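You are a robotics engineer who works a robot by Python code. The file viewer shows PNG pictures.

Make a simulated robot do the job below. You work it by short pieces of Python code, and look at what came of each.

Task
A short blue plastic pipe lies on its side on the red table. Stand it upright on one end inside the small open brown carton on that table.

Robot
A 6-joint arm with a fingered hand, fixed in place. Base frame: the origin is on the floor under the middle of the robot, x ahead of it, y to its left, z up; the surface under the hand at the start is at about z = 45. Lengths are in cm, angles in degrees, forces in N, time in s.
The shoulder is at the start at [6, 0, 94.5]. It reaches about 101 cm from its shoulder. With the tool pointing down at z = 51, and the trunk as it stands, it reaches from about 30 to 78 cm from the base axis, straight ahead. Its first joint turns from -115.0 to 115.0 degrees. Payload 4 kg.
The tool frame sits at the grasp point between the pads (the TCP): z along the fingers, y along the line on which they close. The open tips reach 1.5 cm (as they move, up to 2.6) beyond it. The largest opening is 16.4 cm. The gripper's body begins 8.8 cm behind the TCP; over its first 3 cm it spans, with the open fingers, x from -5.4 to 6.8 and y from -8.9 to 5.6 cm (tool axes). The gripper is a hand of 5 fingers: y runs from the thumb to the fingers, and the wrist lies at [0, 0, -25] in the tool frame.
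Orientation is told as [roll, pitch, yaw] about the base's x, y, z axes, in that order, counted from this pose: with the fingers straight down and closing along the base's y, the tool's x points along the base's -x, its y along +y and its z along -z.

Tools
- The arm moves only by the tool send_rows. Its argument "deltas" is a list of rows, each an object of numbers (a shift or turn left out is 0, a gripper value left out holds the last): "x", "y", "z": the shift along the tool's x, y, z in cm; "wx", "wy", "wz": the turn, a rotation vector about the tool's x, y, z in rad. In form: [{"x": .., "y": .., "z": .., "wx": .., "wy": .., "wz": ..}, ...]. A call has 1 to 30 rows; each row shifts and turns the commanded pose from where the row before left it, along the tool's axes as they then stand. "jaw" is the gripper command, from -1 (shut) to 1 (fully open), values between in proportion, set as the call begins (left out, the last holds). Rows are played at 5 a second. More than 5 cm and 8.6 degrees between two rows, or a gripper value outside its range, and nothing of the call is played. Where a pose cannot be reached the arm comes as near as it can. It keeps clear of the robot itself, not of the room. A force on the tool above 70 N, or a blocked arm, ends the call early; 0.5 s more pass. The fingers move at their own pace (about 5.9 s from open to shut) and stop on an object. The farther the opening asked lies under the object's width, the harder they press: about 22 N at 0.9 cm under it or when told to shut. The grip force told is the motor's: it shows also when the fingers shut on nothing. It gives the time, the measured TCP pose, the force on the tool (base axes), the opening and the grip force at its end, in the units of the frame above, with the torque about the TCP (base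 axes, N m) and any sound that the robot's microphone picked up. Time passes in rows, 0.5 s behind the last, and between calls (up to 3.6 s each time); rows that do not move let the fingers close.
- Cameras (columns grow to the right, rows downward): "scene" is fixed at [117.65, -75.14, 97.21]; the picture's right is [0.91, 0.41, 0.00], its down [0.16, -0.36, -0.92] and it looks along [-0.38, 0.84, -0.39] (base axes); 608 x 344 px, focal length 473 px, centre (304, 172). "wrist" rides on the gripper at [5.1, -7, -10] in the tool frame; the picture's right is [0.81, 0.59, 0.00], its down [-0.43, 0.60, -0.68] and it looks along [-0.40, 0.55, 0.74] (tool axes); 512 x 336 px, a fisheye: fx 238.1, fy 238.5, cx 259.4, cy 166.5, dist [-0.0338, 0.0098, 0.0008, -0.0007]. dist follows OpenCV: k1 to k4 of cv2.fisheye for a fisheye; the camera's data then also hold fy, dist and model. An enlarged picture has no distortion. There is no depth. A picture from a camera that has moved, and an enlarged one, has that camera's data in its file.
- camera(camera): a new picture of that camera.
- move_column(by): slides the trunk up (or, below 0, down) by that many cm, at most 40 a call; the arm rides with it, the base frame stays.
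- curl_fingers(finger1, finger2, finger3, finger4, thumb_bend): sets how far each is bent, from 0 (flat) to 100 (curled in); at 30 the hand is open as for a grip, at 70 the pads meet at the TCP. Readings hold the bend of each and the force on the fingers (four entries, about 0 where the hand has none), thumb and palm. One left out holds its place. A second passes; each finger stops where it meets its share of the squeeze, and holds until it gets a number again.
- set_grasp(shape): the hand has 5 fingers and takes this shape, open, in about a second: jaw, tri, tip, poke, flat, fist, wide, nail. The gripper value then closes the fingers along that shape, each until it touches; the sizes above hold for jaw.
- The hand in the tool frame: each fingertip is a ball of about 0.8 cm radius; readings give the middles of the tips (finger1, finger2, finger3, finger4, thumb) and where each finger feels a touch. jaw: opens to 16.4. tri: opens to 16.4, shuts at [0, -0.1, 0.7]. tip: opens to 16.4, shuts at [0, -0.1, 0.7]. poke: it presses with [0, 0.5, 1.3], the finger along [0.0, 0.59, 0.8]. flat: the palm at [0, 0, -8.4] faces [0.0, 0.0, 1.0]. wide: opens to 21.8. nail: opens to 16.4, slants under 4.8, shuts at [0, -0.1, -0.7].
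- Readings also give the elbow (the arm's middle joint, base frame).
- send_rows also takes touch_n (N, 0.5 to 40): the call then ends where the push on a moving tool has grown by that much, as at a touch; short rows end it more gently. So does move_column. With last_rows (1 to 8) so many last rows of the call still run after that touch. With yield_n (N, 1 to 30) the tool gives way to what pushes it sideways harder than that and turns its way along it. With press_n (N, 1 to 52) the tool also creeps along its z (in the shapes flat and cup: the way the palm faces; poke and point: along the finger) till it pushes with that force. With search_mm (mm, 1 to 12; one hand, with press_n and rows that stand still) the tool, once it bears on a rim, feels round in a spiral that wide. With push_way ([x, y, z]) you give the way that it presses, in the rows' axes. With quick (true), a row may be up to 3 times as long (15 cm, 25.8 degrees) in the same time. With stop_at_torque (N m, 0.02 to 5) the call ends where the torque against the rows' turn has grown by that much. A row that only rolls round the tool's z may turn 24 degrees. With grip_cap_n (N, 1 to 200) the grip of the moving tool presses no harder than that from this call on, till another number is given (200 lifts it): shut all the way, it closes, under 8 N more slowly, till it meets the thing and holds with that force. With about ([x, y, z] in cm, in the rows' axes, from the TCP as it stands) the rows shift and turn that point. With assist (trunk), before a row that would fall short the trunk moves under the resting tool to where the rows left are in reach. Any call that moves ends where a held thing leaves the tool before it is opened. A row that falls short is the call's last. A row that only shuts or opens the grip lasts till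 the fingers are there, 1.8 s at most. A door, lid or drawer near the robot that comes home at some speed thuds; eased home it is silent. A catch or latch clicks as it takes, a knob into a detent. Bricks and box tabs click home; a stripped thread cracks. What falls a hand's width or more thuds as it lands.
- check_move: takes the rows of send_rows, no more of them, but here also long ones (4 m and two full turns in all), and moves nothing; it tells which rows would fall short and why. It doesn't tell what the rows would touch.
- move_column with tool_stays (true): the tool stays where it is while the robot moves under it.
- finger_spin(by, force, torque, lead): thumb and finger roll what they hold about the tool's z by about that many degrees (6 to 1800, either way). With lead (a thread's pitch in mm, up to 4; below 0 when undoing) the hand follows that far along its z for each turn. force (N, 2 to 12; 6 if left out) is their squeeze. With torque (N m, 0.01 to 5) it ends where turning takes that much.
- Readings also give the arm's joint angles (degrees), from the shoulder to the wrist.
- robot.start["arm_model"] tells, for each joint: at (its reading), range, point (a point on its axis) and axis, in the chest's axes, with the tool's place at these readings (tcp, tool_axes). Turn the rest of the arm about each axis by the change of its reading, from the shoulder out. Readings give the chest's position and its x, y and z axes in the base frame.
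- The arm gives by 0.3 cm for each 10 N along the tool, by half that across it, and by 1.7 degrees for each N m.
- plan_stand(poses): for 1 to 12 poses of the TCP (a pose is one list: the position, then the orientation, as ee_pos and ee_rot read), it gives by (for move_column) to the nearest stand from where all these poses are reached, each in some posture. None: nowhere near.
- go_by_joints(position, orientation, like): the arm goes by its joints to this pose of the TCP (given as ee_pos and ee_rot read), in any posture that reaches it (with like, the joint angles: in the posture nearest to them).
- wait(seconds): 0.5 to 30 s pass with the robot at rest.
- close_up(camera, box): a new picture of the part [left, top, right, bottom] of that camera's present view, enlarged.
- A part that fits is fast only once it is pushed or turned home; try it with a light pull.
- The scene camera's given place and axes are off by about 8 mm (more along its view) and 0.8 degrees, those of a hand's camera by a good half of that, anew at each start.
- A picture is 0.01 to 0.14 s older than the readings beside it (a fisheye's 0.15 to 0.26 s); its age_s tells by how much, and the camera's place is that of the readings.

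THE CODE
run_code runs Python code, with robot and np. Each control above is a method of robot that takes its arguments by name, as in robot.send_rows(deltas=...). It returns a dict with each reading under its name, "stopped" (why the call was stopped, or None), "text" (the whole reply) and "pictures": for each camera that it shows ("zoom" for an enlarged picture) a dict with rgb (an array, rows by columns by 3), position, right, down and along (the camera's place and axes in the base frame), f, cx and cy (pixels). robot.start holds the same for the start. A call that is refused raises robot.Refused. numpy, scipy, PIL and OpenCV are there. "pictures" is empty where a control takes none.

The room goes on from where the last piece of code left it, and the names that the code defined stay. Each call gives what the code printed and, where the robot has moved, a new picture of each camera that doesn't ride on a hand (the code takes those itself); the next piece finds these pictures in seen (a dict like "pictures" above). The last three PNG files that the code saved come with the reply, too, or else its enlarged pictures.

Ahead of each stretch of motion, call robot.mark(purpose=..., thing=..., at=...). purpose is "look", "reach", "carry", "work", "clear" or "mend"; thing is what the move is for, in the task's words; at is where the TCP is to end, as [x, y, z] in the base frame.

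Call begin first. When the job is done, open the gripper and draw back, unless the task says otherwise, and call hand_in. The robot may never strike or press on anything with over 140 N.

Request:
begin()

```text
The code runs in /workdir/runs/start0.
time: 0.0
ee_pos: [58.4, -9.45, 74.97]
ee_rot: [0.0, 0.0, 0.1]
force: [0.5, -0.5, -0.2]
wrist_torque: [0.02, 0.01, -0.03]
width: 16.42
grip_force: 0.1
shape: jaw
bend: [30.0, 30.0, 30.0, 30.0, 30.0]
finger forces: [0.1, 0.0, 0.0, 0.0, 0.1, 0.0]
fingertips: [[8.48, -2.76, 0.71], [5.28, 7.28, 0.66], [-5.32, 7.23, 0.72], [-8.5, -2.82, 0.65], [-0.04, -8.98, 0.75]]
joint angles: [10.3, 28.2, 0.0, 103.0, 0.0, 48.7, -100.3]
elbow: [25.8, -3.69, 123.88]
trunk travel left (down, up): [-47.3, 51.7]
chest position: [0.15, -0.03, 94.42]
chest axes: [[1.0, 0.0, -0.0016], [0.0, 1.0, -0.0005], [0.0016, 0.0005, 1.0]]
at 0 s; pictures: scene
```

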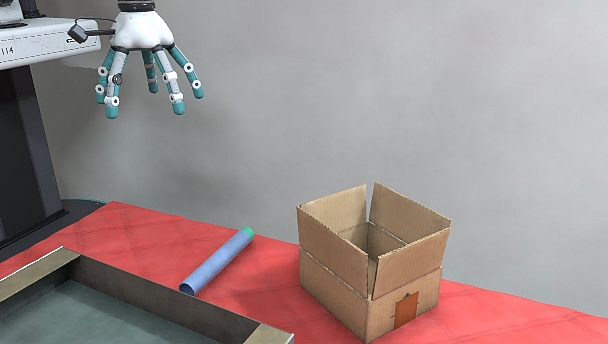

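```python
import numpy as np, cv2
from PIL import Image
print({k:v for k,v in robot.start.items() if k not in('pictures','text')})
s=robot.start['pictures']['scene']; print({k:v for k,v in s.items() if k!='rgb'})
w=robot.camera(camera='wrist')['pictures']; 
for k,p in w.items(): print(k,{a:b for a,b in p.items() if a!='rgb'})
w0=w['wrist']
Image.fromarray(w0['rgb']).resize((1024,672),Image.LANCZOS).save('w0.png')
z1=robot.close_up(camera='scene',box=[160,210,280,310])['pictures']['zoom']
z2=robot.close_up(camera='scene',box=[280,170,470,344])['pictures']['zoom']
for z in(z1,z2): print({a:b for a,b in z.items() if a!='rgb'},z['rgb'].shape)
Image.fromarray(z1['rgb']).save('z1.png');Image.fromarray(z2['rgb']).save('z2.png')
```

```text
{'stopped': None, 'time': 0.0, 'ee_pos': [58.4, -9.45, 74.97], 'ee_rot': [0.0, 0.0, 0.1], 'force': [0.5, -0.5, -0.2], 'wrist_torque': [0.02, 0.01, -0.03], 'width': 16.42, 'grip_force': 0.1, 'shape': 'jaw', 'bend': [30.0, 30.0, 30.0, 30.0, 30.0], 'finger forces': [0.1, 0.0, 0.0, 0.0, 0.1, 0.0], 'fingertips': [[8.48, -2.76, 0.71], [5.28, 7.28, 0.66], [-5.32, 7.23, 0.72], [-8.5, -2.82, 0.65], [-0.04, -8.98, 0.75]], 'joint angles': [10.3, 28.2, 0.0, 103.0, 0.0, 48.7, -100.3], 'elbow': [25.8, -3.69, 123.88], 'trunk travel left (down, up)': [-47.3, 51.7], 'chest position': [0.15, -0.03, 94.42], 'chest axes': [[1.0, 0.0, -0.0016], [0.0, 1.0, -0.0005], [0.0016, 0.0005, 1.0]], 'arm_model': {'at': [10.34, 28.23, 0.0, 103.0, 0.0, 48.74, -100.35], 'range': [[-112.0, 112.0], [-18.0, 155.0], [0.0, 0.0], [2.0, 147.0], [-164.0, 164.0], [-81.0, 81.0], [-172.0, 172.0]], 'point': [[5.87, -0.04, -9.96], [5.85, -0.05, 0.04], [10.76, -0.95, 9.37], [25.6, -3.67, 29.31], [37.7, -5.88, 23.73], [58.07, -9.58, 5.65], [58.08, -9.58, -1.35]], 'axis': [[0.0016, 0.0005, -1.0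], [0.1796, 0.9837, 0.0008], [0.0, 0.0, 0.0], [0.1796, 0.9837, 0.0008], [0.741, -0.1347, -0.6579], [0.1796, 0.9837, 0.0008], [0.0022, 0.0004, -1.0]], 'slides': [False, False, False, False, False, False, False], 'tcp': [58.12, -9.57, -19.35], 'tool_axes': [[-1.0, 0.0, -0.0022], [0.0, 1.0, 0.0004], [0.0022, 0.0004, -1.0]]}}
{'position': array([117.65, -75.14,  97.21]), 'right': array([0.9114, 0.4116, 0.    ]), 'down': array([ 0.1609, -0.3562, -0.9204]), 'along': array([-0.3789,  0.8388, -0.3909]), 'f': 472.6, 'cx': 304.0, 'cy': 172.0, 'age_s': 0.044}
wrist {'position': array([ 53.21, -16.29,  85.01]), 'right': array([-8.079e-01,  5.893e-01,  2.000e-04]), 'down': array([0.4337, 0.5944, 0.6772]), 'along': array([ 0.3989,  0.5473, -0.7358]), 'f': 238.1, 'cx': 259.4, 'cy': 166.5, 'fy': 238.5, 'dist': array([-0.0338,  0.0098,  0.0008, -0.0007]), 'model': 'fisheye', 'age_s': 0.183}
{'position': array([117.65, -75.14,  97.21]), 'right': array([0.9114, 0.4116, 0.    ]), 'down': array([ 0.1609, -0.3562, -0.9204]), 'along': array([-0.3789,  0.8388, -0.3909]), 'f': 1625.6, 'cx': 593.0, 'cy': -130.7, 'age_s': 0.044} (344, 608, 3)
{'position': array([117.65, -75.14,  97.21]), 'right': array([0.9114, 0.4116, 0.    ]), 'down': array([ 0.1609, -0.3562, -0.9204]), 'along': array([-0.3789,  0.8388, -0.3909]), 'f': 934.3, 'cx': 163.6, 'cy': 4.0, 'age_s': 0.044} (344, 608, 3)
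at 0 s; pictures: w0.png, z1.png, z2.png
```

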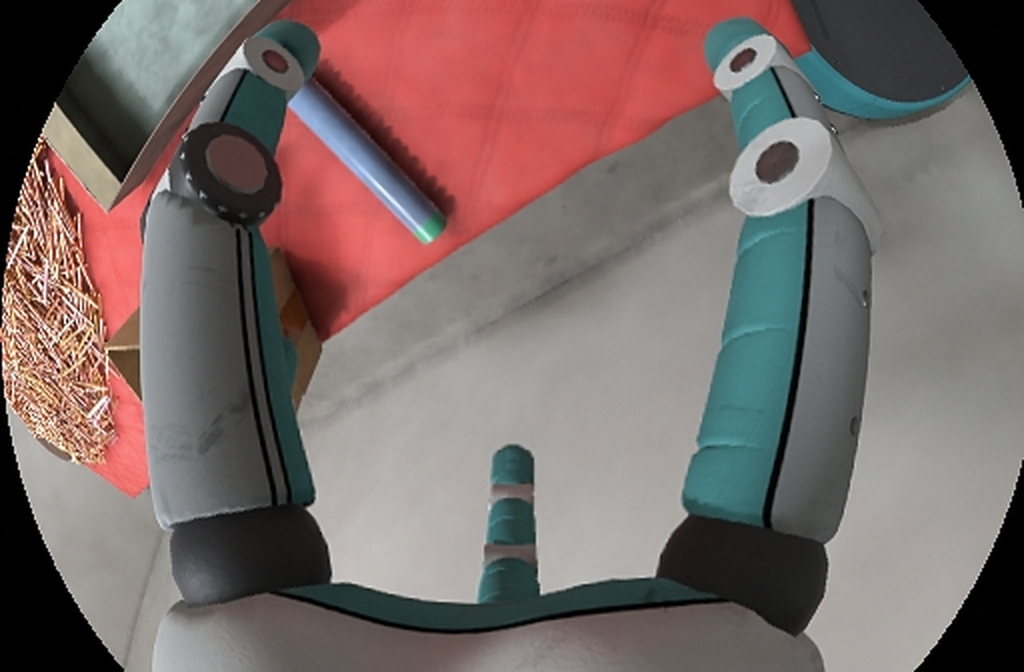

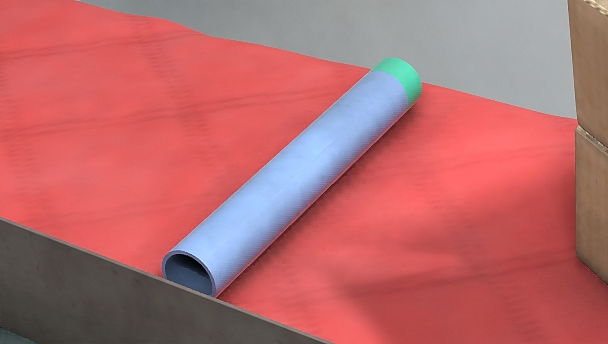

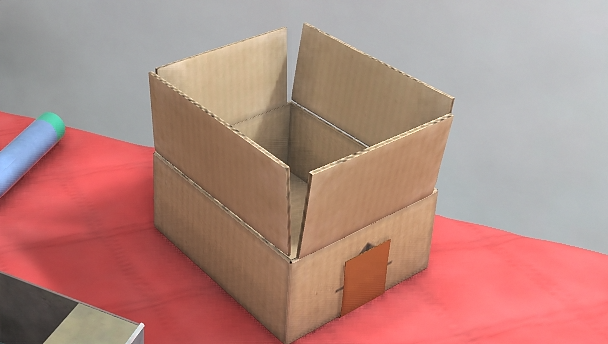

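```python
def ray(p,u,v):
    if p.get('model')=='fisheye':
        K=np.array([[p['f'],0,p['cx']],[0,p['fy'],p['cy']],[0,0,1]])
        x=(u-p['cx'])/p['f']; y=(v-p['cy'])/p['fy']; td=np.hypot(x,y); t=td; k=p['dist']
        for _ in range(20): t=td/(1+k[0]*t**2+k[1]*t**4+k[2]*t**6+k[3]*t**8)
        d=np.sin(t)*(x/td*p['right']+y/td*p['down'])+np.cos(t)*p['along']
    else:
        d=(u-p['cx'])/p['f']*p['right']+(v-p['cy'])/p['f']*p['down']+p['along']
    return np.array(p['position']),d/np.linalg.norm(d)
def onz(p,u,v,z):
    o,d=ray(p,u,v); return o+d*(z-o[2])/d[2]
def proj(p,P):
    d=np.array(P,float)-p['position']; x,y,z=d@p['right'],d@p['down'],d@p['along']
    if p.get('model')=='fisheye':
        r=np.hypot(x,y); t=np.arctan2(r,z);k=p['dist']; td=t*(1+k[0]*t**2+k[1]*t**4+k[2]*t**6+k[3]*t**8)
        return np.stack([p['cx']+p['f']*td*x/r,p['cy']+p['fy']*td*y/r],-1)
    return np.stack([p['cx']+p['f']*x/z,p['cy']+p['f']*y/z],-1)
def tri(*rs):
    A=np.zeros((3,3));b=np.zeros(3)
    for o,d in rs:
        M=np.eye(3)-np.outer(d,d);A+=M;b+=M@o
    P=np.linalg.solve(A,b)
    return P,[np.linalg.norm(np.cross(P-o,d)) for o,d in rs]
np.set_printoptions(precision=2,suppress=True)
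print('far end',tri(ray(z1,400,80),ray(w0,434/2,231/2)))
for z in (46,46.5,47): print(z,onz(z1,400,80,z),onz(z1,188.5,274,z),onz(w0,217,115.5,z))
print('carton bottom',onz(z2,155,226,45),onz(z2,288,346,45),onz(z2,427,267,45))
for i,b in enumerate([[170,272,220,302],[222,220,272,250],[290,240,450,344]]):
    z=robot.close_up(camera='scene',box=b)['pictures']['zoom']; globals()['zz%d'%i]=z
    print({a:b for a,b in z.items() if a in('f','cx','cy')})
    Image.fromarray(z['rgb']).resize((1216,688),Image.LANCZOS).save(f'zz{i}.png')
```

```text
far end (array([72.38, -3.15, 47.68]), [np.float64(0.1508294884234261), np.float64(0.15082948842342844)])
46 [70.85 -0.49 46.  ] [ 70.93 -21.65  46.  ] [73.12 -2.69 46.  ]
46.5 [71.31 -1.21 46.5 ] [ 71.39 -22.17  46.5 ] [72.86 -2.87 46.5 ]
47 [71.76 -1.94 47.  ] [ 71.85 -22.69  47.  ] [72.6  -3.04 47.  ]
carton bottom [ 87.75 -10.87  45.  ] [103.4  -20.39  45.  ] [111.49  -6.5   45.  ]
{'f': 5418.8, 'cx': 1553.9, 'cy': -1146.7}
{'f': 5418.8, 'cx': 957.6, 'cy': -550.4}
{'f': 1563.1, 'cx': 85.7, 'cy': -224.9}
at 0 s; pictures: zz0.png, zz1.png, zz2.png
```

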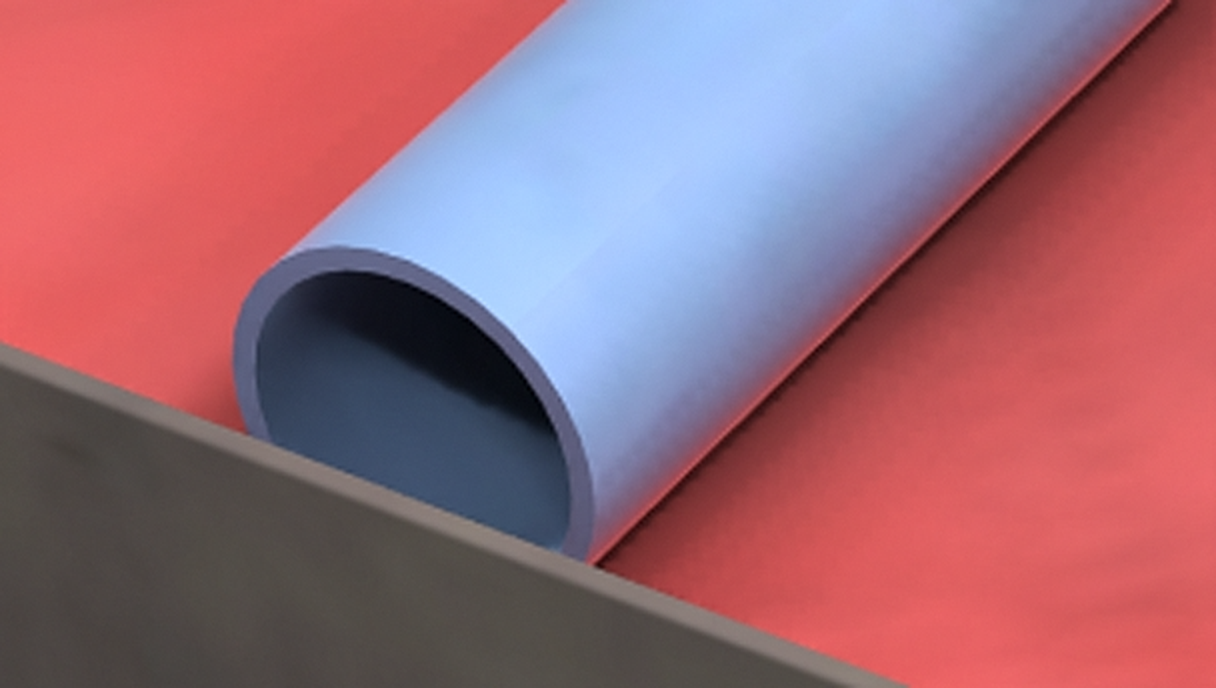

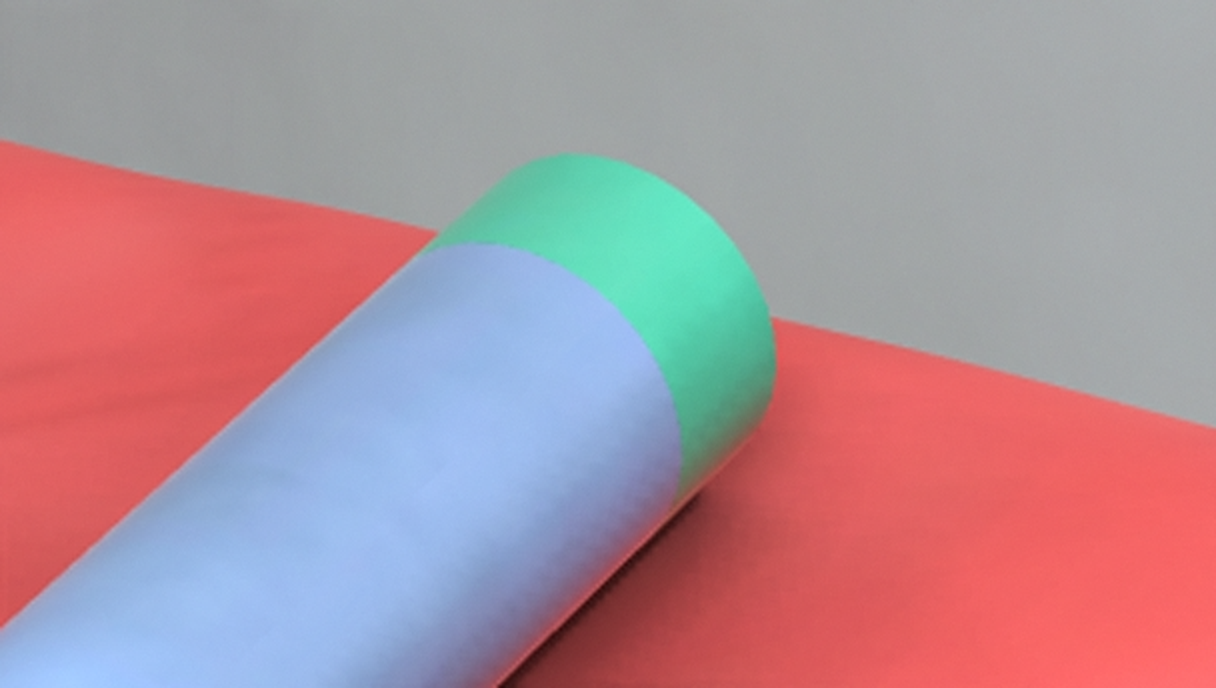

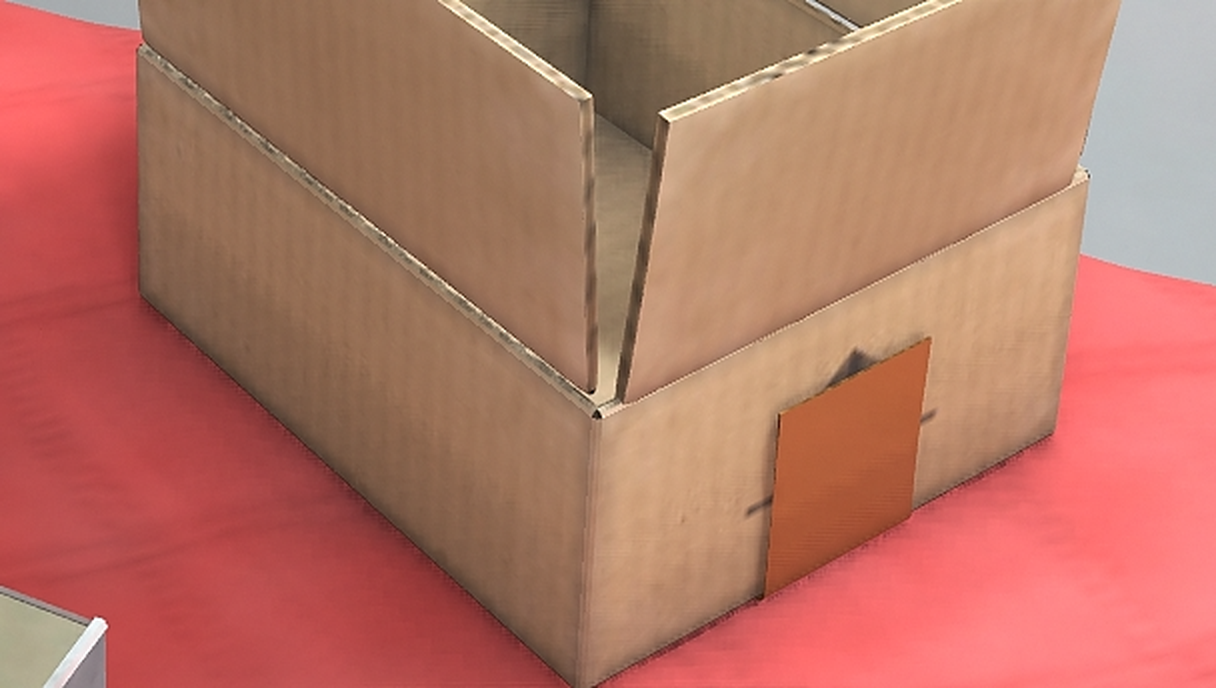

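```python
for i,b in enumerate([[130,25,250,135],[40,110,190,220],[10,0,160,120]]):
    z=robot.close_up(camera='wrist',box=b)['pictures']['zoom']; globals()['wz%d'%i]=z
    print({a:b for a,b in z.items() if a!='rgb'},z['rgb'].shape)
    Image.fromarray(z['rgb']).resize((z['rgb'].shape[1]*2,z['rgb'].shape[0]*2),Image.LANCZOS).save(f'wz{i}.png')
```

```text
{'position': array([ 53.21, -16.29,  85.01]), 'right': array([-0.81,  0.59,  0.  ]), 'down': array([0.43, 0.59, 0.68]), 'along': array([ 0.4 ,  0.55, -0.74]), 'f': 749.0, 'cx': 541.5, 'cy': 601.4, 'age_s': 0.183} (512, 512, 3)
{'position': array([ 53.21, -16.29,  85.01]), 'right': array([-0.81,  0.59,  0.  ]), 'down': array([0.43, 0.59, 0.68]), 'along': array([ 0.4 ,  0.55, -0.74]), 'f': 455.2, 'cx': 648.8, 'cy': 260.6, 'age_s': 0.183} (512, 512, 3)
{'position': array([ 53.21, -16.29,  85.01]), 'right': array([-0.81,  0.59,  0.  ]), 'down': array([0.43, 0.59, 0.68]), 'along': array([ 0.4 ,  0.55, -0.74]), 'f': 264.9, 'cx': 567.9, 'cy': 567.9, 'age_s': 0.183} (512, 512, 3)
at 0 s; pictures: wz0.png, wz1.png, wz2.png
```

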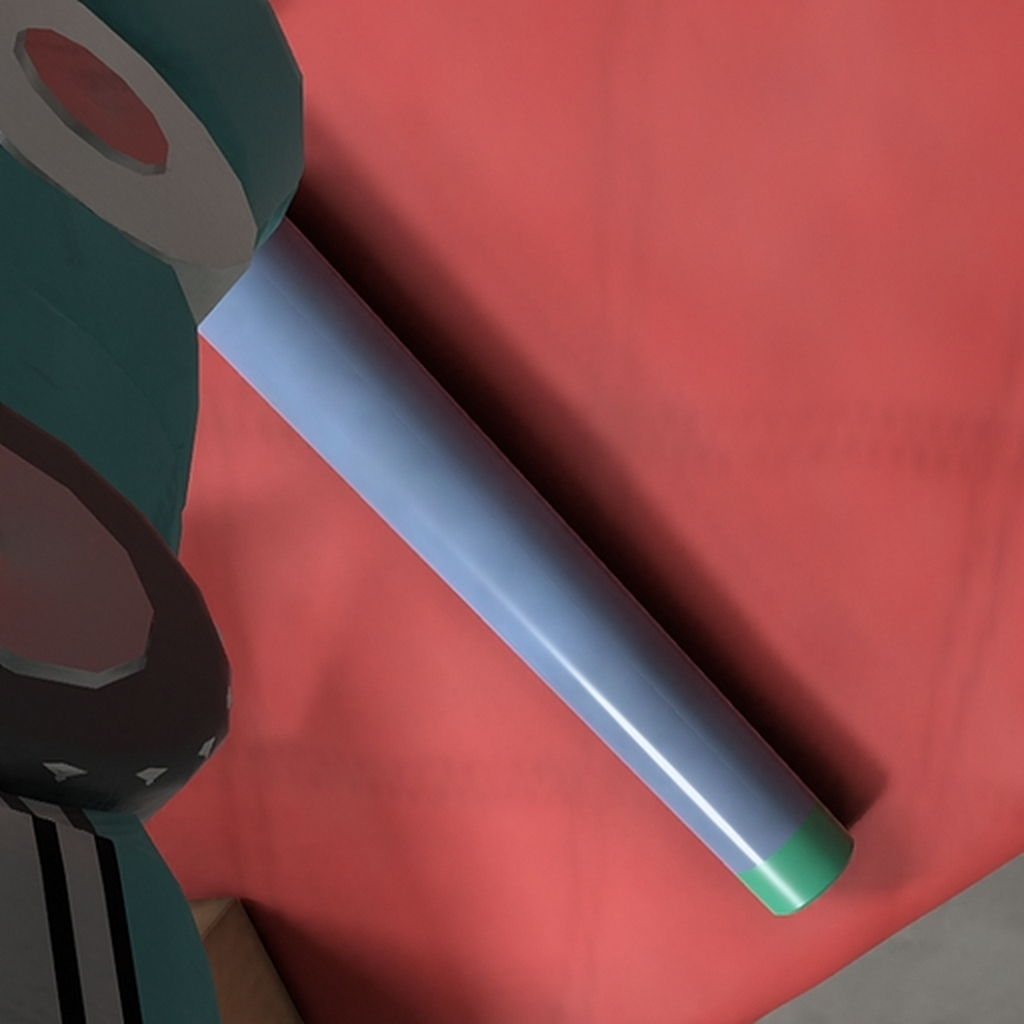

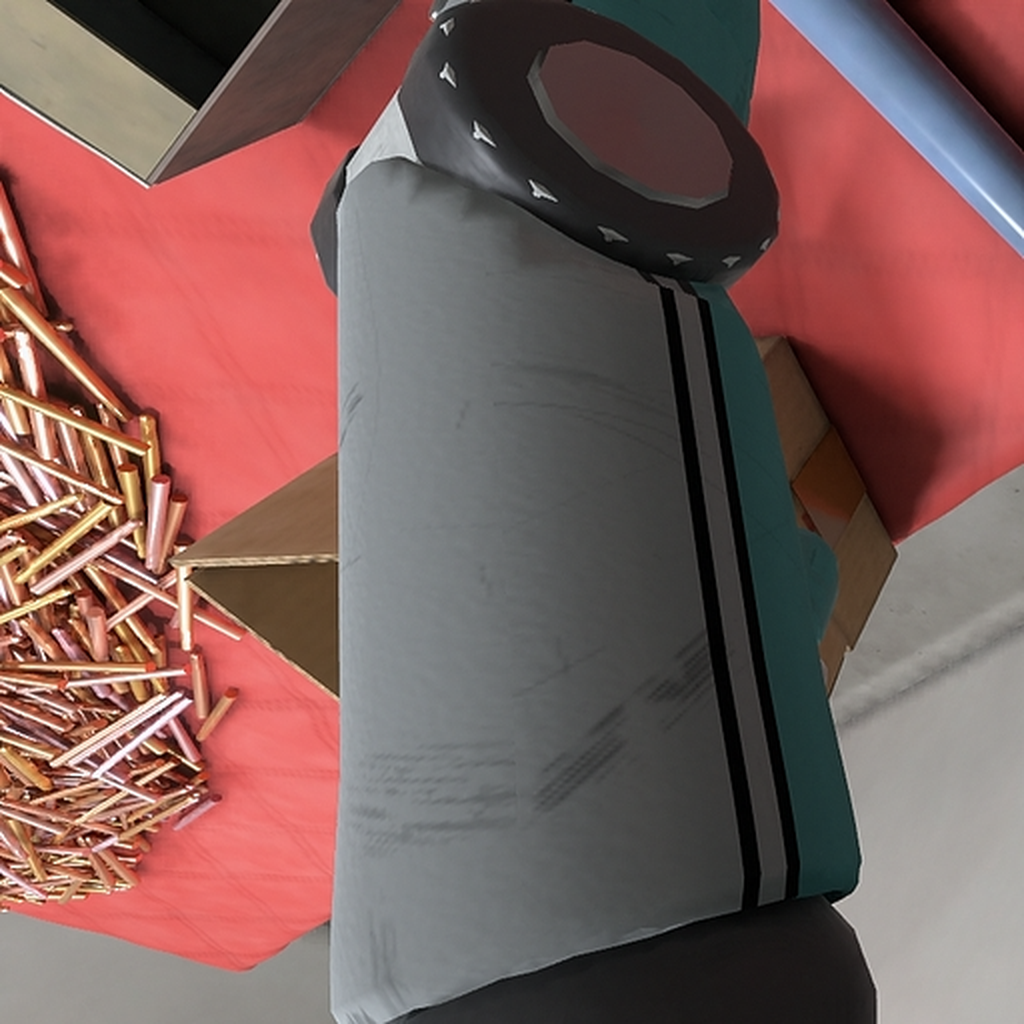

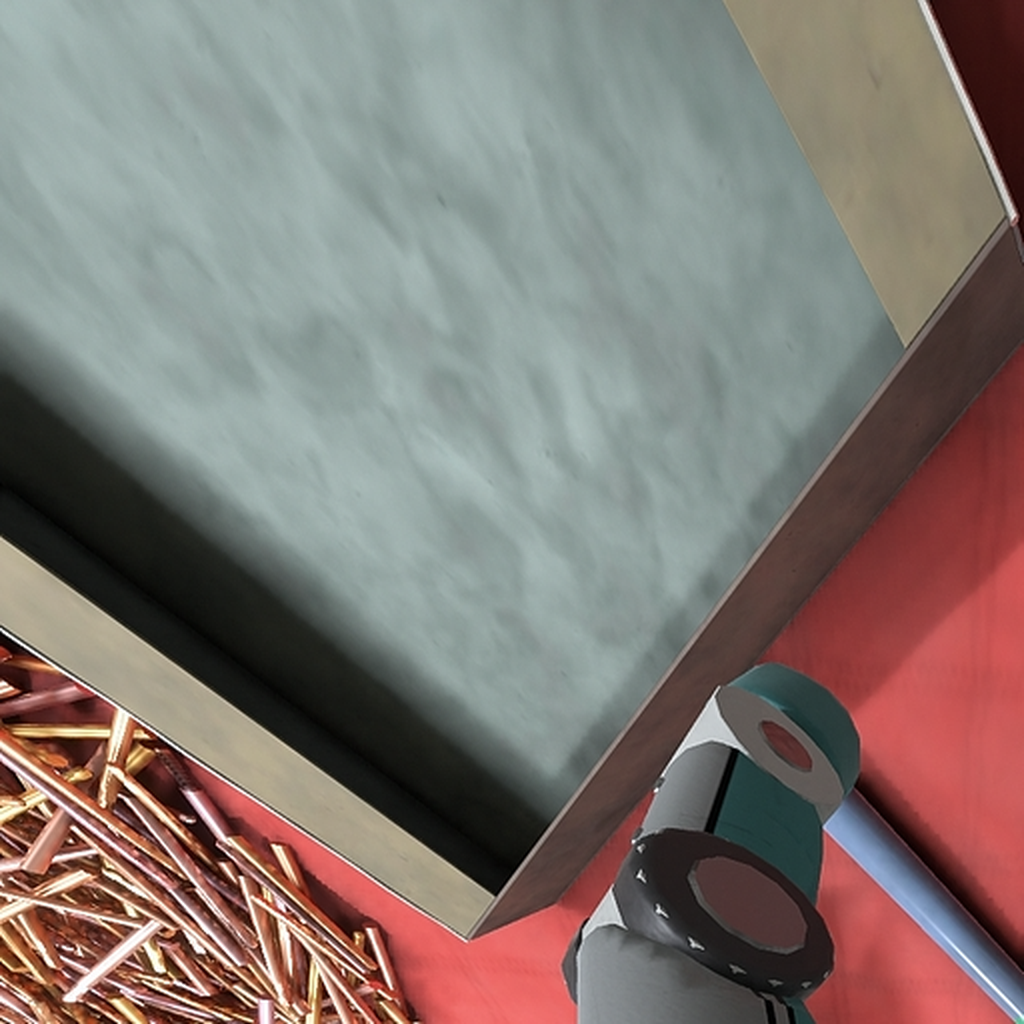

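```python
def T(p,a,q,b,sa=2,sb=2): 
    P,e=tri(ray(p,a[0]/sa,a[1]/sa),ray(q,b[0]/sb,b[1]/sb)); return P,round(e[0]*2,2)
print('carton bottom A',T(zz2,(140,293),wz0,(243,899)),T(zz2,(140,293),wz1,(783,335)))
print('flap1',T(zz2,(588,98),wz1,(174,560)))
print('flap2',T(zz2,(666,117),wz1,(188,580)))
print('tray1',T(zz2,(100,622),wz1,(149,185)))
print('tray2',T(s,(62,247),wz2,(1016,222),sa=1))
print('pipe far',T(zz1,(630,300),wz0,(812,872)))
for z in (45,46,46.5,47,48):
    print(z,'A',onz(zz2,70,146.5,z),'B',onz(zz2,293,346,z),'C',onz(zz2,527,216,z),'| wA',onz(wz1,391.5,167.5,z),'wD',onz(wz1,448,272,z),'traybot',onz(wz1,151,61,z))
# check scene cam on finger tips
R0=np.array([[-1,0,0],[0,1,0],[0,0,-1.]])
for t in robot.start['fingertips']:
    P=np.array(robot.start['ee_pos'])+R0@np.array(t); print(P,proj(s,P),proj(w0,P)*2)
zh=robot.close_up(camera='scene',box=[60,0,230,130])['pictures']['zoom']
im=cv2.resize(zh['rgb'],None,fx=2,fy=2,interpolation=cv2.INTER_CUBIC)
for t in robot.start['fingertips']:
    P=np.array(robot.start['ee_pos'])+R0@np.array(t); u=proj(zh,P)*2; cv2.circle(im,tuple(int(a) for a in u),4,(255,0,0),-1)
Image.fromarray(im).save('zh.png')
```

```text
carton bottom A (array([ 87.95, -11.8 ,  45.52]), np.float64(0.38)) (array([ 87.99, -11.95,  45.61]), np.float64(0.45))
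flap1 (array([102.49, -21.33,  60.87]), np.float64(1.1))
flap2 (array([104.06, -20.76,  60.53]), np.float64(1.0))
tray1 (array([ 95.53, -30.1 ,  52.  ]), np.float64(0.39))
tray2 (array([ 49.93, -27.23,  52.43]), np.float64(1.24))
pipe far (array([72.32, -3.07, 47.64]), np.float64(0.37))
45 A [ 87.69 -10.9   45.  ] B [103.34 -20.33  45.  ] C [111.53  -6.56  45.  ] | wA [ 88.3  -12.05  45.  ] wD [95.85  0.53 45.  ] traybot [ 95.52 -30.15  45.  ]
46 A [ 88.26 -12.13  46.  ] B [103.62 -21.38  46.  ] C [111.65  -7.87  46.  ] | wA [ 87.42 -12.16  46.  ] wD [94.78  0.11 46.  ] traybot [ 94.46 -29.8   46.  ]
46.5 A [ 88.55 -12.75  46.5 ] B [103.75 -21.9   46.5 ] C [111.71  -8.53  46.5 ] | wA [ 86.98 -12.21  46.5 ] wD [94.25 -0.1  46.5 ] traybot [ 93.93 -29.63  46.5 ]
47 A [ 88.84 -13.36  47.  ] B [103.89 -22.43  47.  ] C [111.77  -9.18  47.  ] | wA [ 86.54 -12.26  47.  ] wD [93.72 -0.31 47.  ] traybot [ 93.4  -29.46  47.  ]
48 A [ 89.41 -14.59  48.  ] B [104.16 -23.48  48.  ] C [111.89 -10.5   48.  ] | wA [ 85.67 -12.37  48.  ] wD [92.65 -0.73 48.  ] traybot [ 92.34 -29.11  48.  ]
[ 49.92 -12.21  74.26] [110.31 106.1 ] [736.49  62.3 ]
[53.12 -2.17 74.31] [160.24  95.58] [752.11 363.85]
[63.72 -2.22 74.25] [204.14 101.46] [514.09 464.84]
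[ 66.9  -12.27  74.32] [184.98 116.56] [278.05 363.17]
[ 58.44 -18.43  74.22] [120.79 120.74] [286.07  64.95]
at 0 s; pictures: zh.png
```

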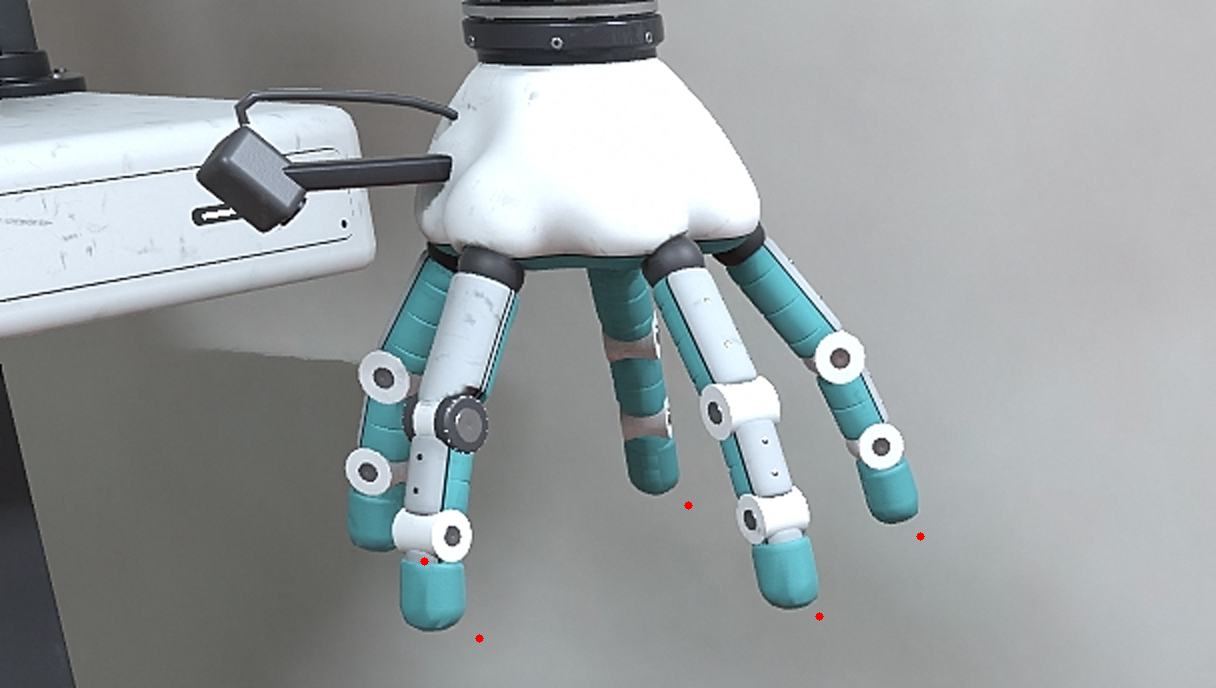

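```python
from scipy.spatial.transform import Rotation as Rot, Slerp
from scipy.optimize import least_squares
def Rof(rpy): return Rot.from_euler('xyz',rpy,degrees=True).as_matrix()@R0
def rpyof(R): return Rot.from_matrix(R@R0.T).as_euler('xyz',degrees=True)
def corr(p,c):
    M=np.stack([p['right'],p['down'],p['along']],1); M2=M@Rot.from_rotvec(np.radians(c[3:])).as_matrix()
    q=dict(p); q['position']=np.array(p['position'])+M@c[:3]; q['right'],q['down'],q['along']=M2.T; return q
def isS(p): return abs(p['position'][0]-117.65)<0.01
# obs: (picture,u,v,name or xyz,sigma in deg)
obs=[]
tips0=[np.array(robot.start['ee_pos'])+Rof(robot.start['ee_rot'])@np.array(t) for t in robot.start['fingertips']]
for P,u in zip(tips0,[(376,528),(653,472),(892,499),(788,584),(433,605)]): obs.append((zh,u[0]/2,u[1]/2,P,0.1))
obs.append((w0,513/2,462/2,tips0[2],0.4))
for n,l in dict(A=[(zz2,140,293),(wz0,243,899),(wz1,783,335)],f1=[(zz2,588,98),(wz1,174,560)],f2=[(zz2,666,117),(wz1,188,580)],t1=[(zz2,100,622),(wz1,149,185)],t2=[(s,124,494),(wz2,1016,222)],pf=[(zz1,630,300),(wz0,812,872)]).items():
    for p,u,v in l: obs.append((p,u/2,v/2,n,0.1))
def BA(obs,extra=None):
    names=sorted({o[3] for o in obs if isinstance(o[3],str)})
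    x0=np.concatenate([np.zeros(12)]+[tri(*[ray(*o[:3]) for o in obs if isinstance(o[3],str) and o[3]==n])[0] for n in names])
    def f(x):
        pts={n:x[12+3*i:15+3*i] for i,n in enumerate(names)}
        r=[x[:3]/np.array([.6,.6,1.0]),x[3:6]/.6,x[6:9]/.35,x[9:12]/.35]
        for p,u,v,n,sg in obs:
            o,d=ray(corr(p,x[:6] if isS(p) else x[6:12]),u,v); P=pts[n] if isinstance(n,str) else n
            e=P-o; r.append(np.degrees(np.cross(e/np.linalg.norm(e),d))/sg)
        if extra: r.append(extra(pts))
        return np.concatenate(r)
    so=least_squares(f,x0); x=so.x
    return x[:6],x[6:12],{n:x[12+3*i:15+3*i] for i,n in enumerate(names)},so.cost
cs,cw,pts,c=BA(obs); print(cs,cw,c); print(pts)
C=lambda p: corr(p,cs if isS(p) else cw)
zt=pts['A'][2]
for zc in (zt+1.4,pts['pf'][2]):
    a=onz(C(zz1),315,150,zc); b=onz(C(zz0),414/2,428/2,zc); print(zc,a,b,np.linalg.norm(a-b))
print('edge',onz(C(wz0),380,511,zt),onz(C(wz0),511,420,zt),onz(C(z1),10,2,zt),onz(C(z1),570,118,zt))
zc_=robot.close_up(camera='scene',box=[285,172,460,272])['pictures']['zoom']
Image.fromarray(zc_['rgb']).resize((1216,688),Image.LANCZOS).save('zc.png')
```

```text
[-0.06  0.45  1.75 -0.45  0.41  0.44] [ 0.05  0.14 -0.06 -0.11 -0.05 -0.32] 6.239207201069817
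{'A': array([ 88.6 , -11.79,  45.09]), 'f1': array([102.94, -21.45,  60.65]), 'f2': array([104.47, -20.86,  60.32]), 'pf': array([72.95, -2.67, 46.63]), 't1': array([ 96.04, -30.19,  51.95]), 't2': array([ 50.5 , -26.93,  51.9 ])}
46.486738329790654 [72.83 -2.33 46.49] [ 72.76 -22.68  46.49] 20.351093865314585
46.62908560257887 [72.96 -2.53 46.63] [ 72.89 -22.83  46.63] 20.29272526376035
edge [78.92  0.96 45.09] [67.91  0.71 45.09] [42.69 -1.92 45.09] [82.87 -0.18 45.09]
at 0 s; pictures: zc.png
```

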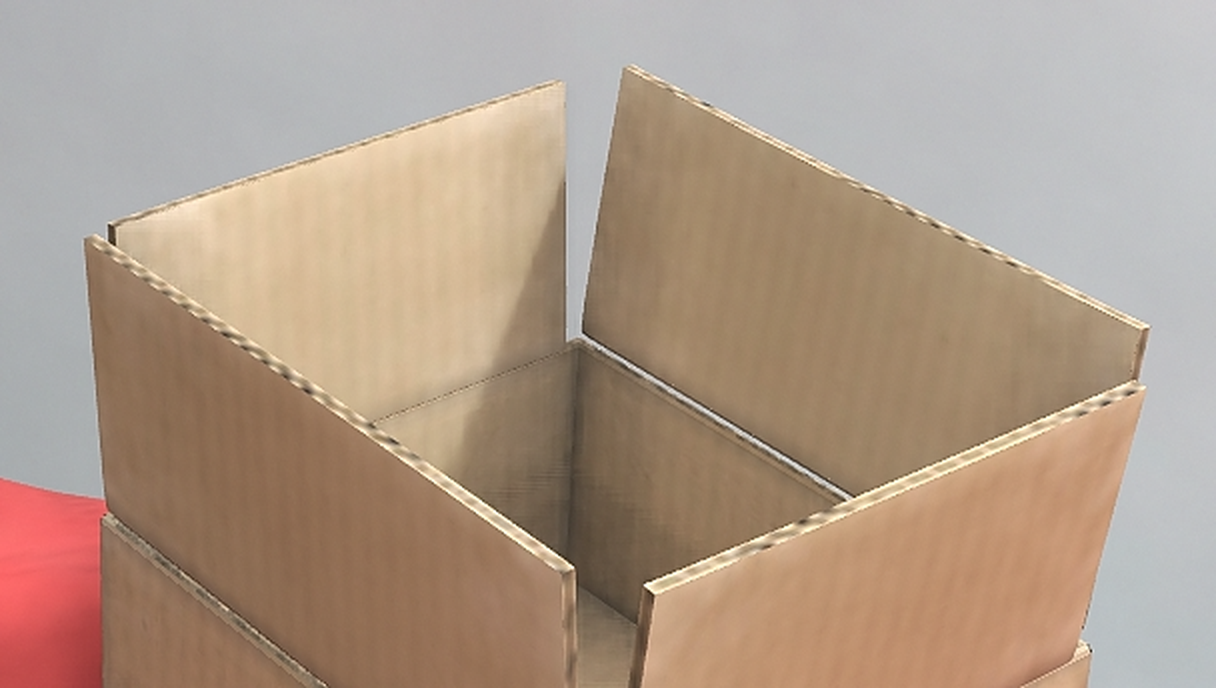

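```python
for n,u in dict(AB_A=(92,238),AB_B=(568,568),AD_A=(113,225),AD_D=(562,82),DC_D=(628,67),DC_C=(1146,327),BC_C=(1140,385),BC_B=(650,588)).items():
    print(n,onz(C(zc_),u[0]/2,u[1]/2,60.6))
for z in (53,53.3): print([onz(C(zc_),u[0]/2,u[1]/2,z) for u in [(101,517),(578,338),(1091,650)]],onz(C(zz2),299,209,z))
print('bottom',onz(C(zz2),70,146.5,45),onz(C(zz2),293,346,45),onz(C(zz2),527,216,45),onz(C(wz1),448,272,45))
# pipe radius from silhouette lines
def dline(r,a,b):
    o,d=r; n=np.cross(d,b-a); return (a-o)@n/np.linalg.norm(n)
a=np.array([72.9,-2.5,46.55]);b=np.array([72.83,-22.75,46.55])
print([round(dline(ray(C(p),u/2,v/2),a,b),2) for p,u,v in [(zz0,565,0),(zz0,290,252),(zz0,1172,0),(zz0,592,566),(zz1,0,628),(zz1,438,233),(zz1,497,687),(zz1,700,486),(wz0,200,329),(wz0,738,877),(wz0,286,215),(wz0,817,803)]])
am=robot.start['arm_model']; J=[0,1,3,4,5,6]
def fk(q,zc=94.42):
    R=np.eye(3);t=np.zeros(3)
    for j,qq in zip(J,q):
        ax=np.array(am['axis'][j]);ax/=np.linalg.norm(ax);p=np.array(am['point'][j])
        Rj=Rot.from_rotvec(ax*np.radians(qq-am['at'][j])).as_matrix()
        t=t+R@(p-Rj@p);R=R@Rj
    return R@np.array(am['tcp'])+t+np.array([.15,0,zc]),R@np.array(am['tool_axes']).T
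def ik(P,R,q0,zc=94.42):
    def f(q):
        p,r=fk(q,zc); return np.concatenate([p-P,30*Rot.from_matrix(r@R.T).as_rotvec()])
    lo,hi=np.array([am['range'][j] for j in J]).T
    so=least_squares(f,q0,bounds=(lo,hi)); return so.x,np.linalg.norm(so.fun)
q0=np.array([am['at'][j] for j in J])
def Rgrasp(a,roll,u=np.array([0,-1.,0])):
    a=np.radians(a); up=np.array([0,0,1.]); z=np.sin(a)*u-np.cos(a)*up; x=-(np.cos(a)*u+np.sin(a)*up)
    return Rot.from_rotvec(u*np.radians(roll)).as_matrix()@np.stack([x,np.cross(z,x),z],1)
def Rplace(a,yaw):
    a=np.radians(a);h=np.array([np.cos(np.radians(yaw)),np.sin(np.radians(yaw)),0]);up=np.array([0,0,1.])
    z=np.cos(a)*h-np.sin(a)*up;x=np.sin(a)*h+np.cos(a)*up; return np.stack([x,np.cross(z,x),z],1)
Rg=Rgrasp(25,8);print(Rg); qg,e=ik(np.array([73,-4.6,47.7]),Rg,q0);print(qg,e)
for yaw in(-6,-20,-30):
  for zc in (94.42,85,75):
    for P in ([101.5,-11.2,63.5],[101.5,-11.2,72],[101.5,-11.2,82]):
        print(yaw,zc,P,*ik(np.array(P),Rplace(25,yaw),np.array([0,80,40,-80,20,170 if yaw<-10 else 90]),zc))
```

```text
AB_A [ 88.58 -12.27  60.6 ]
AB_B [102.88 -21.21  60.6 ]
AD_A [ 88.76 -11.47  60.6 ]
AD_D [96.17  0.45 60.6 ]
DC_D [97.48  2.03 60.6 ]
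DC_C [111.86  -6.88  60.6 ]
BC_C [112.1   -9.54  60.6 ]
BC_B [104.53 -21.25  60.6 ]
[array([ 88.76, -12.32,  53.  ]), array([96.88,  0.82, 53.  ]), array([111.74,  -8.45,  53.  ])] [103.63 -21.56  53.  ]
[array([ 88.96, -12.74,  53.3 ]), array([97.02,  0.3 , 53.3 ]), array([111.78,  -8.9 ,  53.3 ])] [103.72 -21.93  53.3 ]
bottom [ 88.54 -11.79  45.  ] [103.6 -21.   45. ] [111.69  -7.87  45.  ] [96.33  0.85 45.  ]
[np.float64(-1.59), np.float64(-1.57), np.float64(1.62), np.float64(1.62), np.float64(-1.59), np.float64(-1.59), np.float64(1.62), np.float64(1.6), np.float64(1.63), np.float64(1.7), np.float64(-1.51), np.float64(-1.4)]
[[ 0.06  0.99  0.13]
 [ 0.91  0.   -0.42]
 [-0.42  0.14 -0.9 ]]
[ -5.38  76.96  63.29 -40.39  41.92  38.23] 2.4665197630516425e-14
-6 94.42 [101.5, -11.2, 63.5] [  6.86  95.1   19.86 -82.4   -0.74 172.  ] 0.3611373843941062
-6 94.42 [101.5, -11.2, 72] [  6.86  80.16  35.8  -41.86  -1.16 131.45] 1.0478973978279111e-13
-6 94.42 [101.5, -11.2, 82] [ 6.86 69.22 41.83 10.74  4.12 78.88] 1.4127177167427537e-13
-6 85 [101.5, -11.2, 63.5] [  6.86  78.92  36.81 -50.76  -1.   140.34] 4.809693563013329e-12
-6 85 [101.5, -11.2, 72] [ 6.86 69.72 41.73 11.9   3.72 77.72] 1.2650046476679593e-13
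-6 85 [101.5, -11.2, 82] [ 6.85 63.06 39.65  3.55 12.41 86.13] 2.731343355538447e-13
-6 75 [101.5, -11.2, 63.5] [ 6.86 68.44 41.93  9.24  4.78 80.38] 1.2902466327344187e-13
-6 75 [101.5, -11.2, 72] [ 6.85 63.06 39.65  3.55 12.41 86.13] 2.731343355538447e-13
-6 75 [101.5, -11.2, 82] [ 6.85 63.01 25.59  1.7  26.5  88.08] 4.244869985378475e-13
-20 94.42 [101.5, -11.2, 63.5] [  2.74  99.21  11.81 -72.81  15.98 169.53] 0.9023441124657828
-20 94.42 [101.5, -11.2, 72] [  2.62  84.37  27.64 -75.08  16.3  172.  ] 0.15422846629708103
-20 94.42 [101.5, -11.2, 82] [  2.62  71.91  36.77 -65.27  17.35 161.74] 9.063343182094868e-12
-20 85 [101.5, -11.2, 63.5] [  2.62  82.86  29.14 -75.08  16.29 172.  ] 0.1520629723850163
-20 85 [101.5, -11.2, 72] [  2.62  72.42  36.65 -66.42  17.19 162.94] 1.682891572803399e-12
-20 85 [101.5, -11.2, 82] [  2.61  66.08  34.14 -45.75  22.23 141.04] 3.763787499743083e-14
-20 75 [101.5, -11.2, 63.5] [  2.62  71.14  36.9  -63.41  17.63 159.79] 1.0183251318692895e-10
-20 75 [101.5, -11.2, 72] [  2.61  66.08  34.14 -45.75  22.23 141.04] 3.763787499743083e-14
-20 75 [101.5, -11.2, 82] [  2.63  70.55  11.81 -26.86  36.66 119.55] 0.19773528906046844
-30 94.42 [101.5, -11.2, 63.5] [  0.37 101.01   7.68 -70.92  26.56 172.  ] 2.3561677377964836
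-30 94.42 [101.5, -11.2, 72] [ -0.02  92.77  11.81 -65.03  29.57 165.37] 0.6428785213676692
-30 94.42 [101.5, -11.2, 82] [ -0.14  80.79  20.1  -59.5   31.89 159.  ] 1.1341503791231088e-12
-30 85 [101.5, -11.2, 63.5] [ -0.04  92.08  11.81 -63.94  29.98 164.12] 0.5167967869303315
-30 85 [101.5, -11.2, 72] [ -0.14  81.42  19.74 -59.87  31.75 159.44] 5.442225974708907e-12
-30 85 [101.5, -11.2, 82] [ -0.12  78.14  11.81 -47.01  38.35 143.77] 0.13161773311281738
-30 75 [101.5, -11.2, 63.5] [ -0.14  79.91  20.46 -58.77  32.16 158.14] 2.005359574684171e-13
-30 75 [101.5, -11.2, 72] [ -0.12  78.14  11.81 -47.01  38.35 143.77] 0.13161773311281738
-30 75 [101.5, -11.2, 82] [  0.06  71.04  11.81 -41.32  41.97 136.15] 1.5161498973517549
at 0 s; pictures: none, as the robot has not moved
```

```python
robot.mark(purpose='reach',thing='blue plastic pipe',at=[72.9,-4.6,47.8])
r=robot.set_grasp(shape='tri'); print(r['text'])
zh2=robot.close_up(camera='scene',box=[60,0,230,130])['pictures']['zoom']
Image.fromarray(zh2['rgb']).resize((1216,688),Image.LANCZOS).save('zh.png')
```

```text
time: 0.9
ee_pos: [58.39, -9.45, 74.99]
ee_rot: [-0.1, 0.0, 0.1]
force: [0.2, 0.2, 0.2]
wrist_torque: [0.03, -0.01, -0.02]
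width: 16.42
grip_force: 0.2
shape: tri
bend: [0.0, 30.0, 30.0, 0.0, 26.0]
finger forces: [0.1, 0.0, 0.0, 0.1, 0.0, 0.1]
fingertips: [[11.33, -3.64, -1.15], [5.28, 7.28, 0.66], [-5.32, 7.23, 0.72], [-11.34, -3.68, -1.11], [-0.04, -8.98, 0.75]]
joint angles: [10.3, 28.2, 0.0, 103.0, -0.1, 48.8, -100.3]
elbow: [25.8, -3.69, 123.88]
trunk travel left (down, up): [-47.3, 51.7]
chest position: [0.15, -0.03, 94.42]
chest axes: [[1.0, 0.0, -0.0016], [0.0, 1.0, -0.0005], [0.0016, 0.0005, 1.0]]
at 1 s; pictures: scene, zh.png
```

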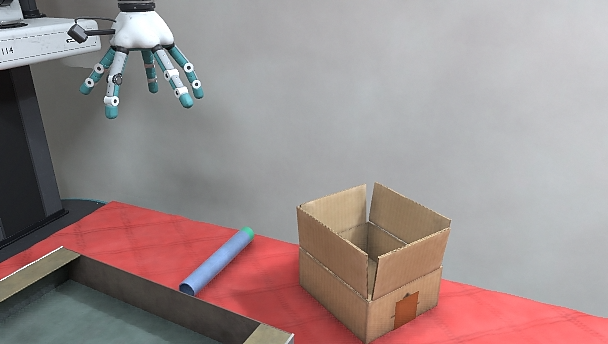

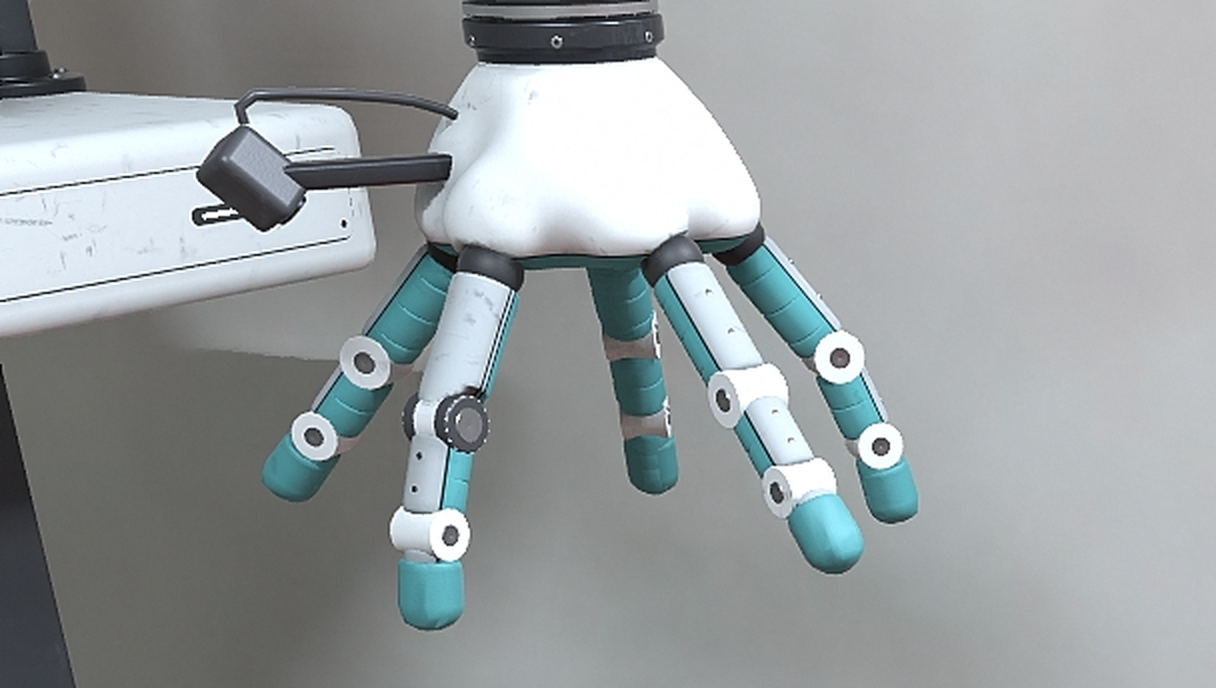

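```python
def pose(r): return np.array(r['ee_pos'],float),Rof(r['ee_rot'])
def rows(P,R,ps):
    out=[]
    for p,q in ps:
        d=R.T@(p-P); w=Rot.from_matrix(R.T@q).as_rotvec()
        out.append(dict(zip(('x','y','z','wx','wy','wz'),[float(a) for a in (*d,*w)]))); P,R=p,q
    return out
ease=lambda t:t*t*(3-2*t)
def bez(cp,t):
    cp=[np.array(c,float) for c in cp]
    while len(cp)>1: cp=[a*(1-t)+b*t for a,b in zip(cp,cp[1:])]
    return cp[0]
def slerp(Ra,Rb,t): return Ra@Rot.from_rotvec(t*Rot.from_matrix(Ra.T@Rb).as_rotvec()).as_matrix()
Rg=Rgrasp(28,9); gp=np.array([0,-0.25,1.45]); Pg=np.array([72.9,-5.3,46.6])-Rg@gp
Ph=Pg+[0,0,7]; print(Pg,Ph)
P,R=pose(r); n=20
ps=[(bez([P,Ph+[0,0,12],Ph],ease(i/n)),slerp(R,Rg,ease(min(1,i/n*1.08)))) for i in range(1,n+1)]
d=rows(P,R,ps); ck=robot.check_move(deltas=d); print(ck['text'])
print([Pg+Rg@np.array(t) for t in r['fingertips']])
```

```text
[72.95 -4.62 47.9 ] [72.95 -4.62 54.9 ]
every row is in reach
fingertips at the last pose, as now bent (base frame): [[69.9, 5.7, 50.1], [80.5, -0.4, 53.0], [79.7, -9.7, 57.9], [68.2, -14.1, 60.4], [64.0, -5.0, 52.9]]
[array([70.02,  5.92, 43.08]), array([80.62, -0.27, 46.02]), array([79.8 , -9.65, 50.87]), array([ 68.33, -14.11,  53.55]), array([64.18, -5.01, 45.86])]
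at 1 s; pictures: scene
```

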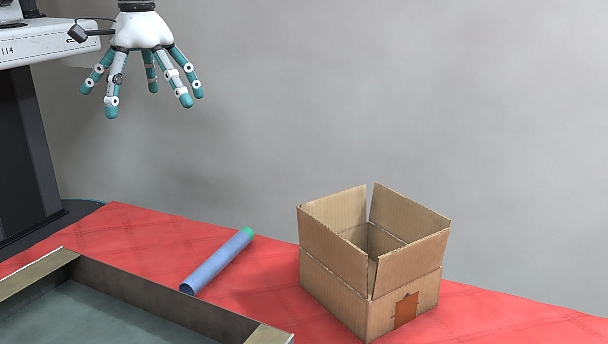

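```python
robot.mark(purpose='reach',thing='blue plastic pipe',at=[float(a) for a in Pg])
r=robot.send_rows(deltas=d,jaw=-0.15); print(r['text']); r1=r
robot.camera(camera='wrist')
w1=robot.camera(camera='wrist')['pictures']['wrist']
Image.fromarray(w1['rgb']).resize((1024,672),Image.LANCZOS).save('w1.png')
zg=robot.close_up(camera='scene',box=[170,160,330,260])['pictures']['zoom']
def draw(p,Ps,fn,k=2):
    im=cv2.resize(p['rgb'],None,fx=k,fy=k,interpolation=cv2.INTER_CUBIC)
    for P in Ps:
        u=proj(C(p),P)*k; cv2.circle(im,tuple(int(round(a)) for a in u),2,(255,255,0),-1)
    Image.fromarray(im).save(fn)
def tipsW(r):
    P,R=pose(r); return [P+R@np.array(t) for t in r['fingertips']]
draw(zg,tipsW(r),'zg.png')
```

```text
time: 5.9
ee_pos: [72.9, -4.76, 55.01]
ee_rot: [10.3, -27.4, -94.7]
force: [0.0, -0.1, 0.1]
wrist_torque: [0.0, -0.02, 0.0]
width: 6.87
grip_force: 0.1
shape: tri
bend: [0.0, 53.0, 53.0, 0.0, 53.0]
finger forces: [0.0, 0.0, 0.0, 0.1, 0.0, 0.0]
fingertips: [[11.07, -3.59, -0.9], [2.51, 3.54, 0.69], [-2.49, 3.49, 0.67], [-11.11, -3.62, -0.92], [-0.02, -4.32, 0.75]]
joint angles: [-6.1, 66.9, 0.0, 71.8, -43.1, 44.3, 40.6]
elbow: [39.9, 3.58, 104.66]
joints allow a turn about the tool's z of: [130.0, -210.0]
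trunk travel left (down, up): [-47.3, 51.7]
chest position: [0.24, 0.1, 94.51]
chest axes: [[1.0, 0.0, -0.0023], [0.0, 1.0, -0.001], [0.0023, 0.001, 1.0]]
at 6 s; pictures: scene, w1.png, zg.png
```

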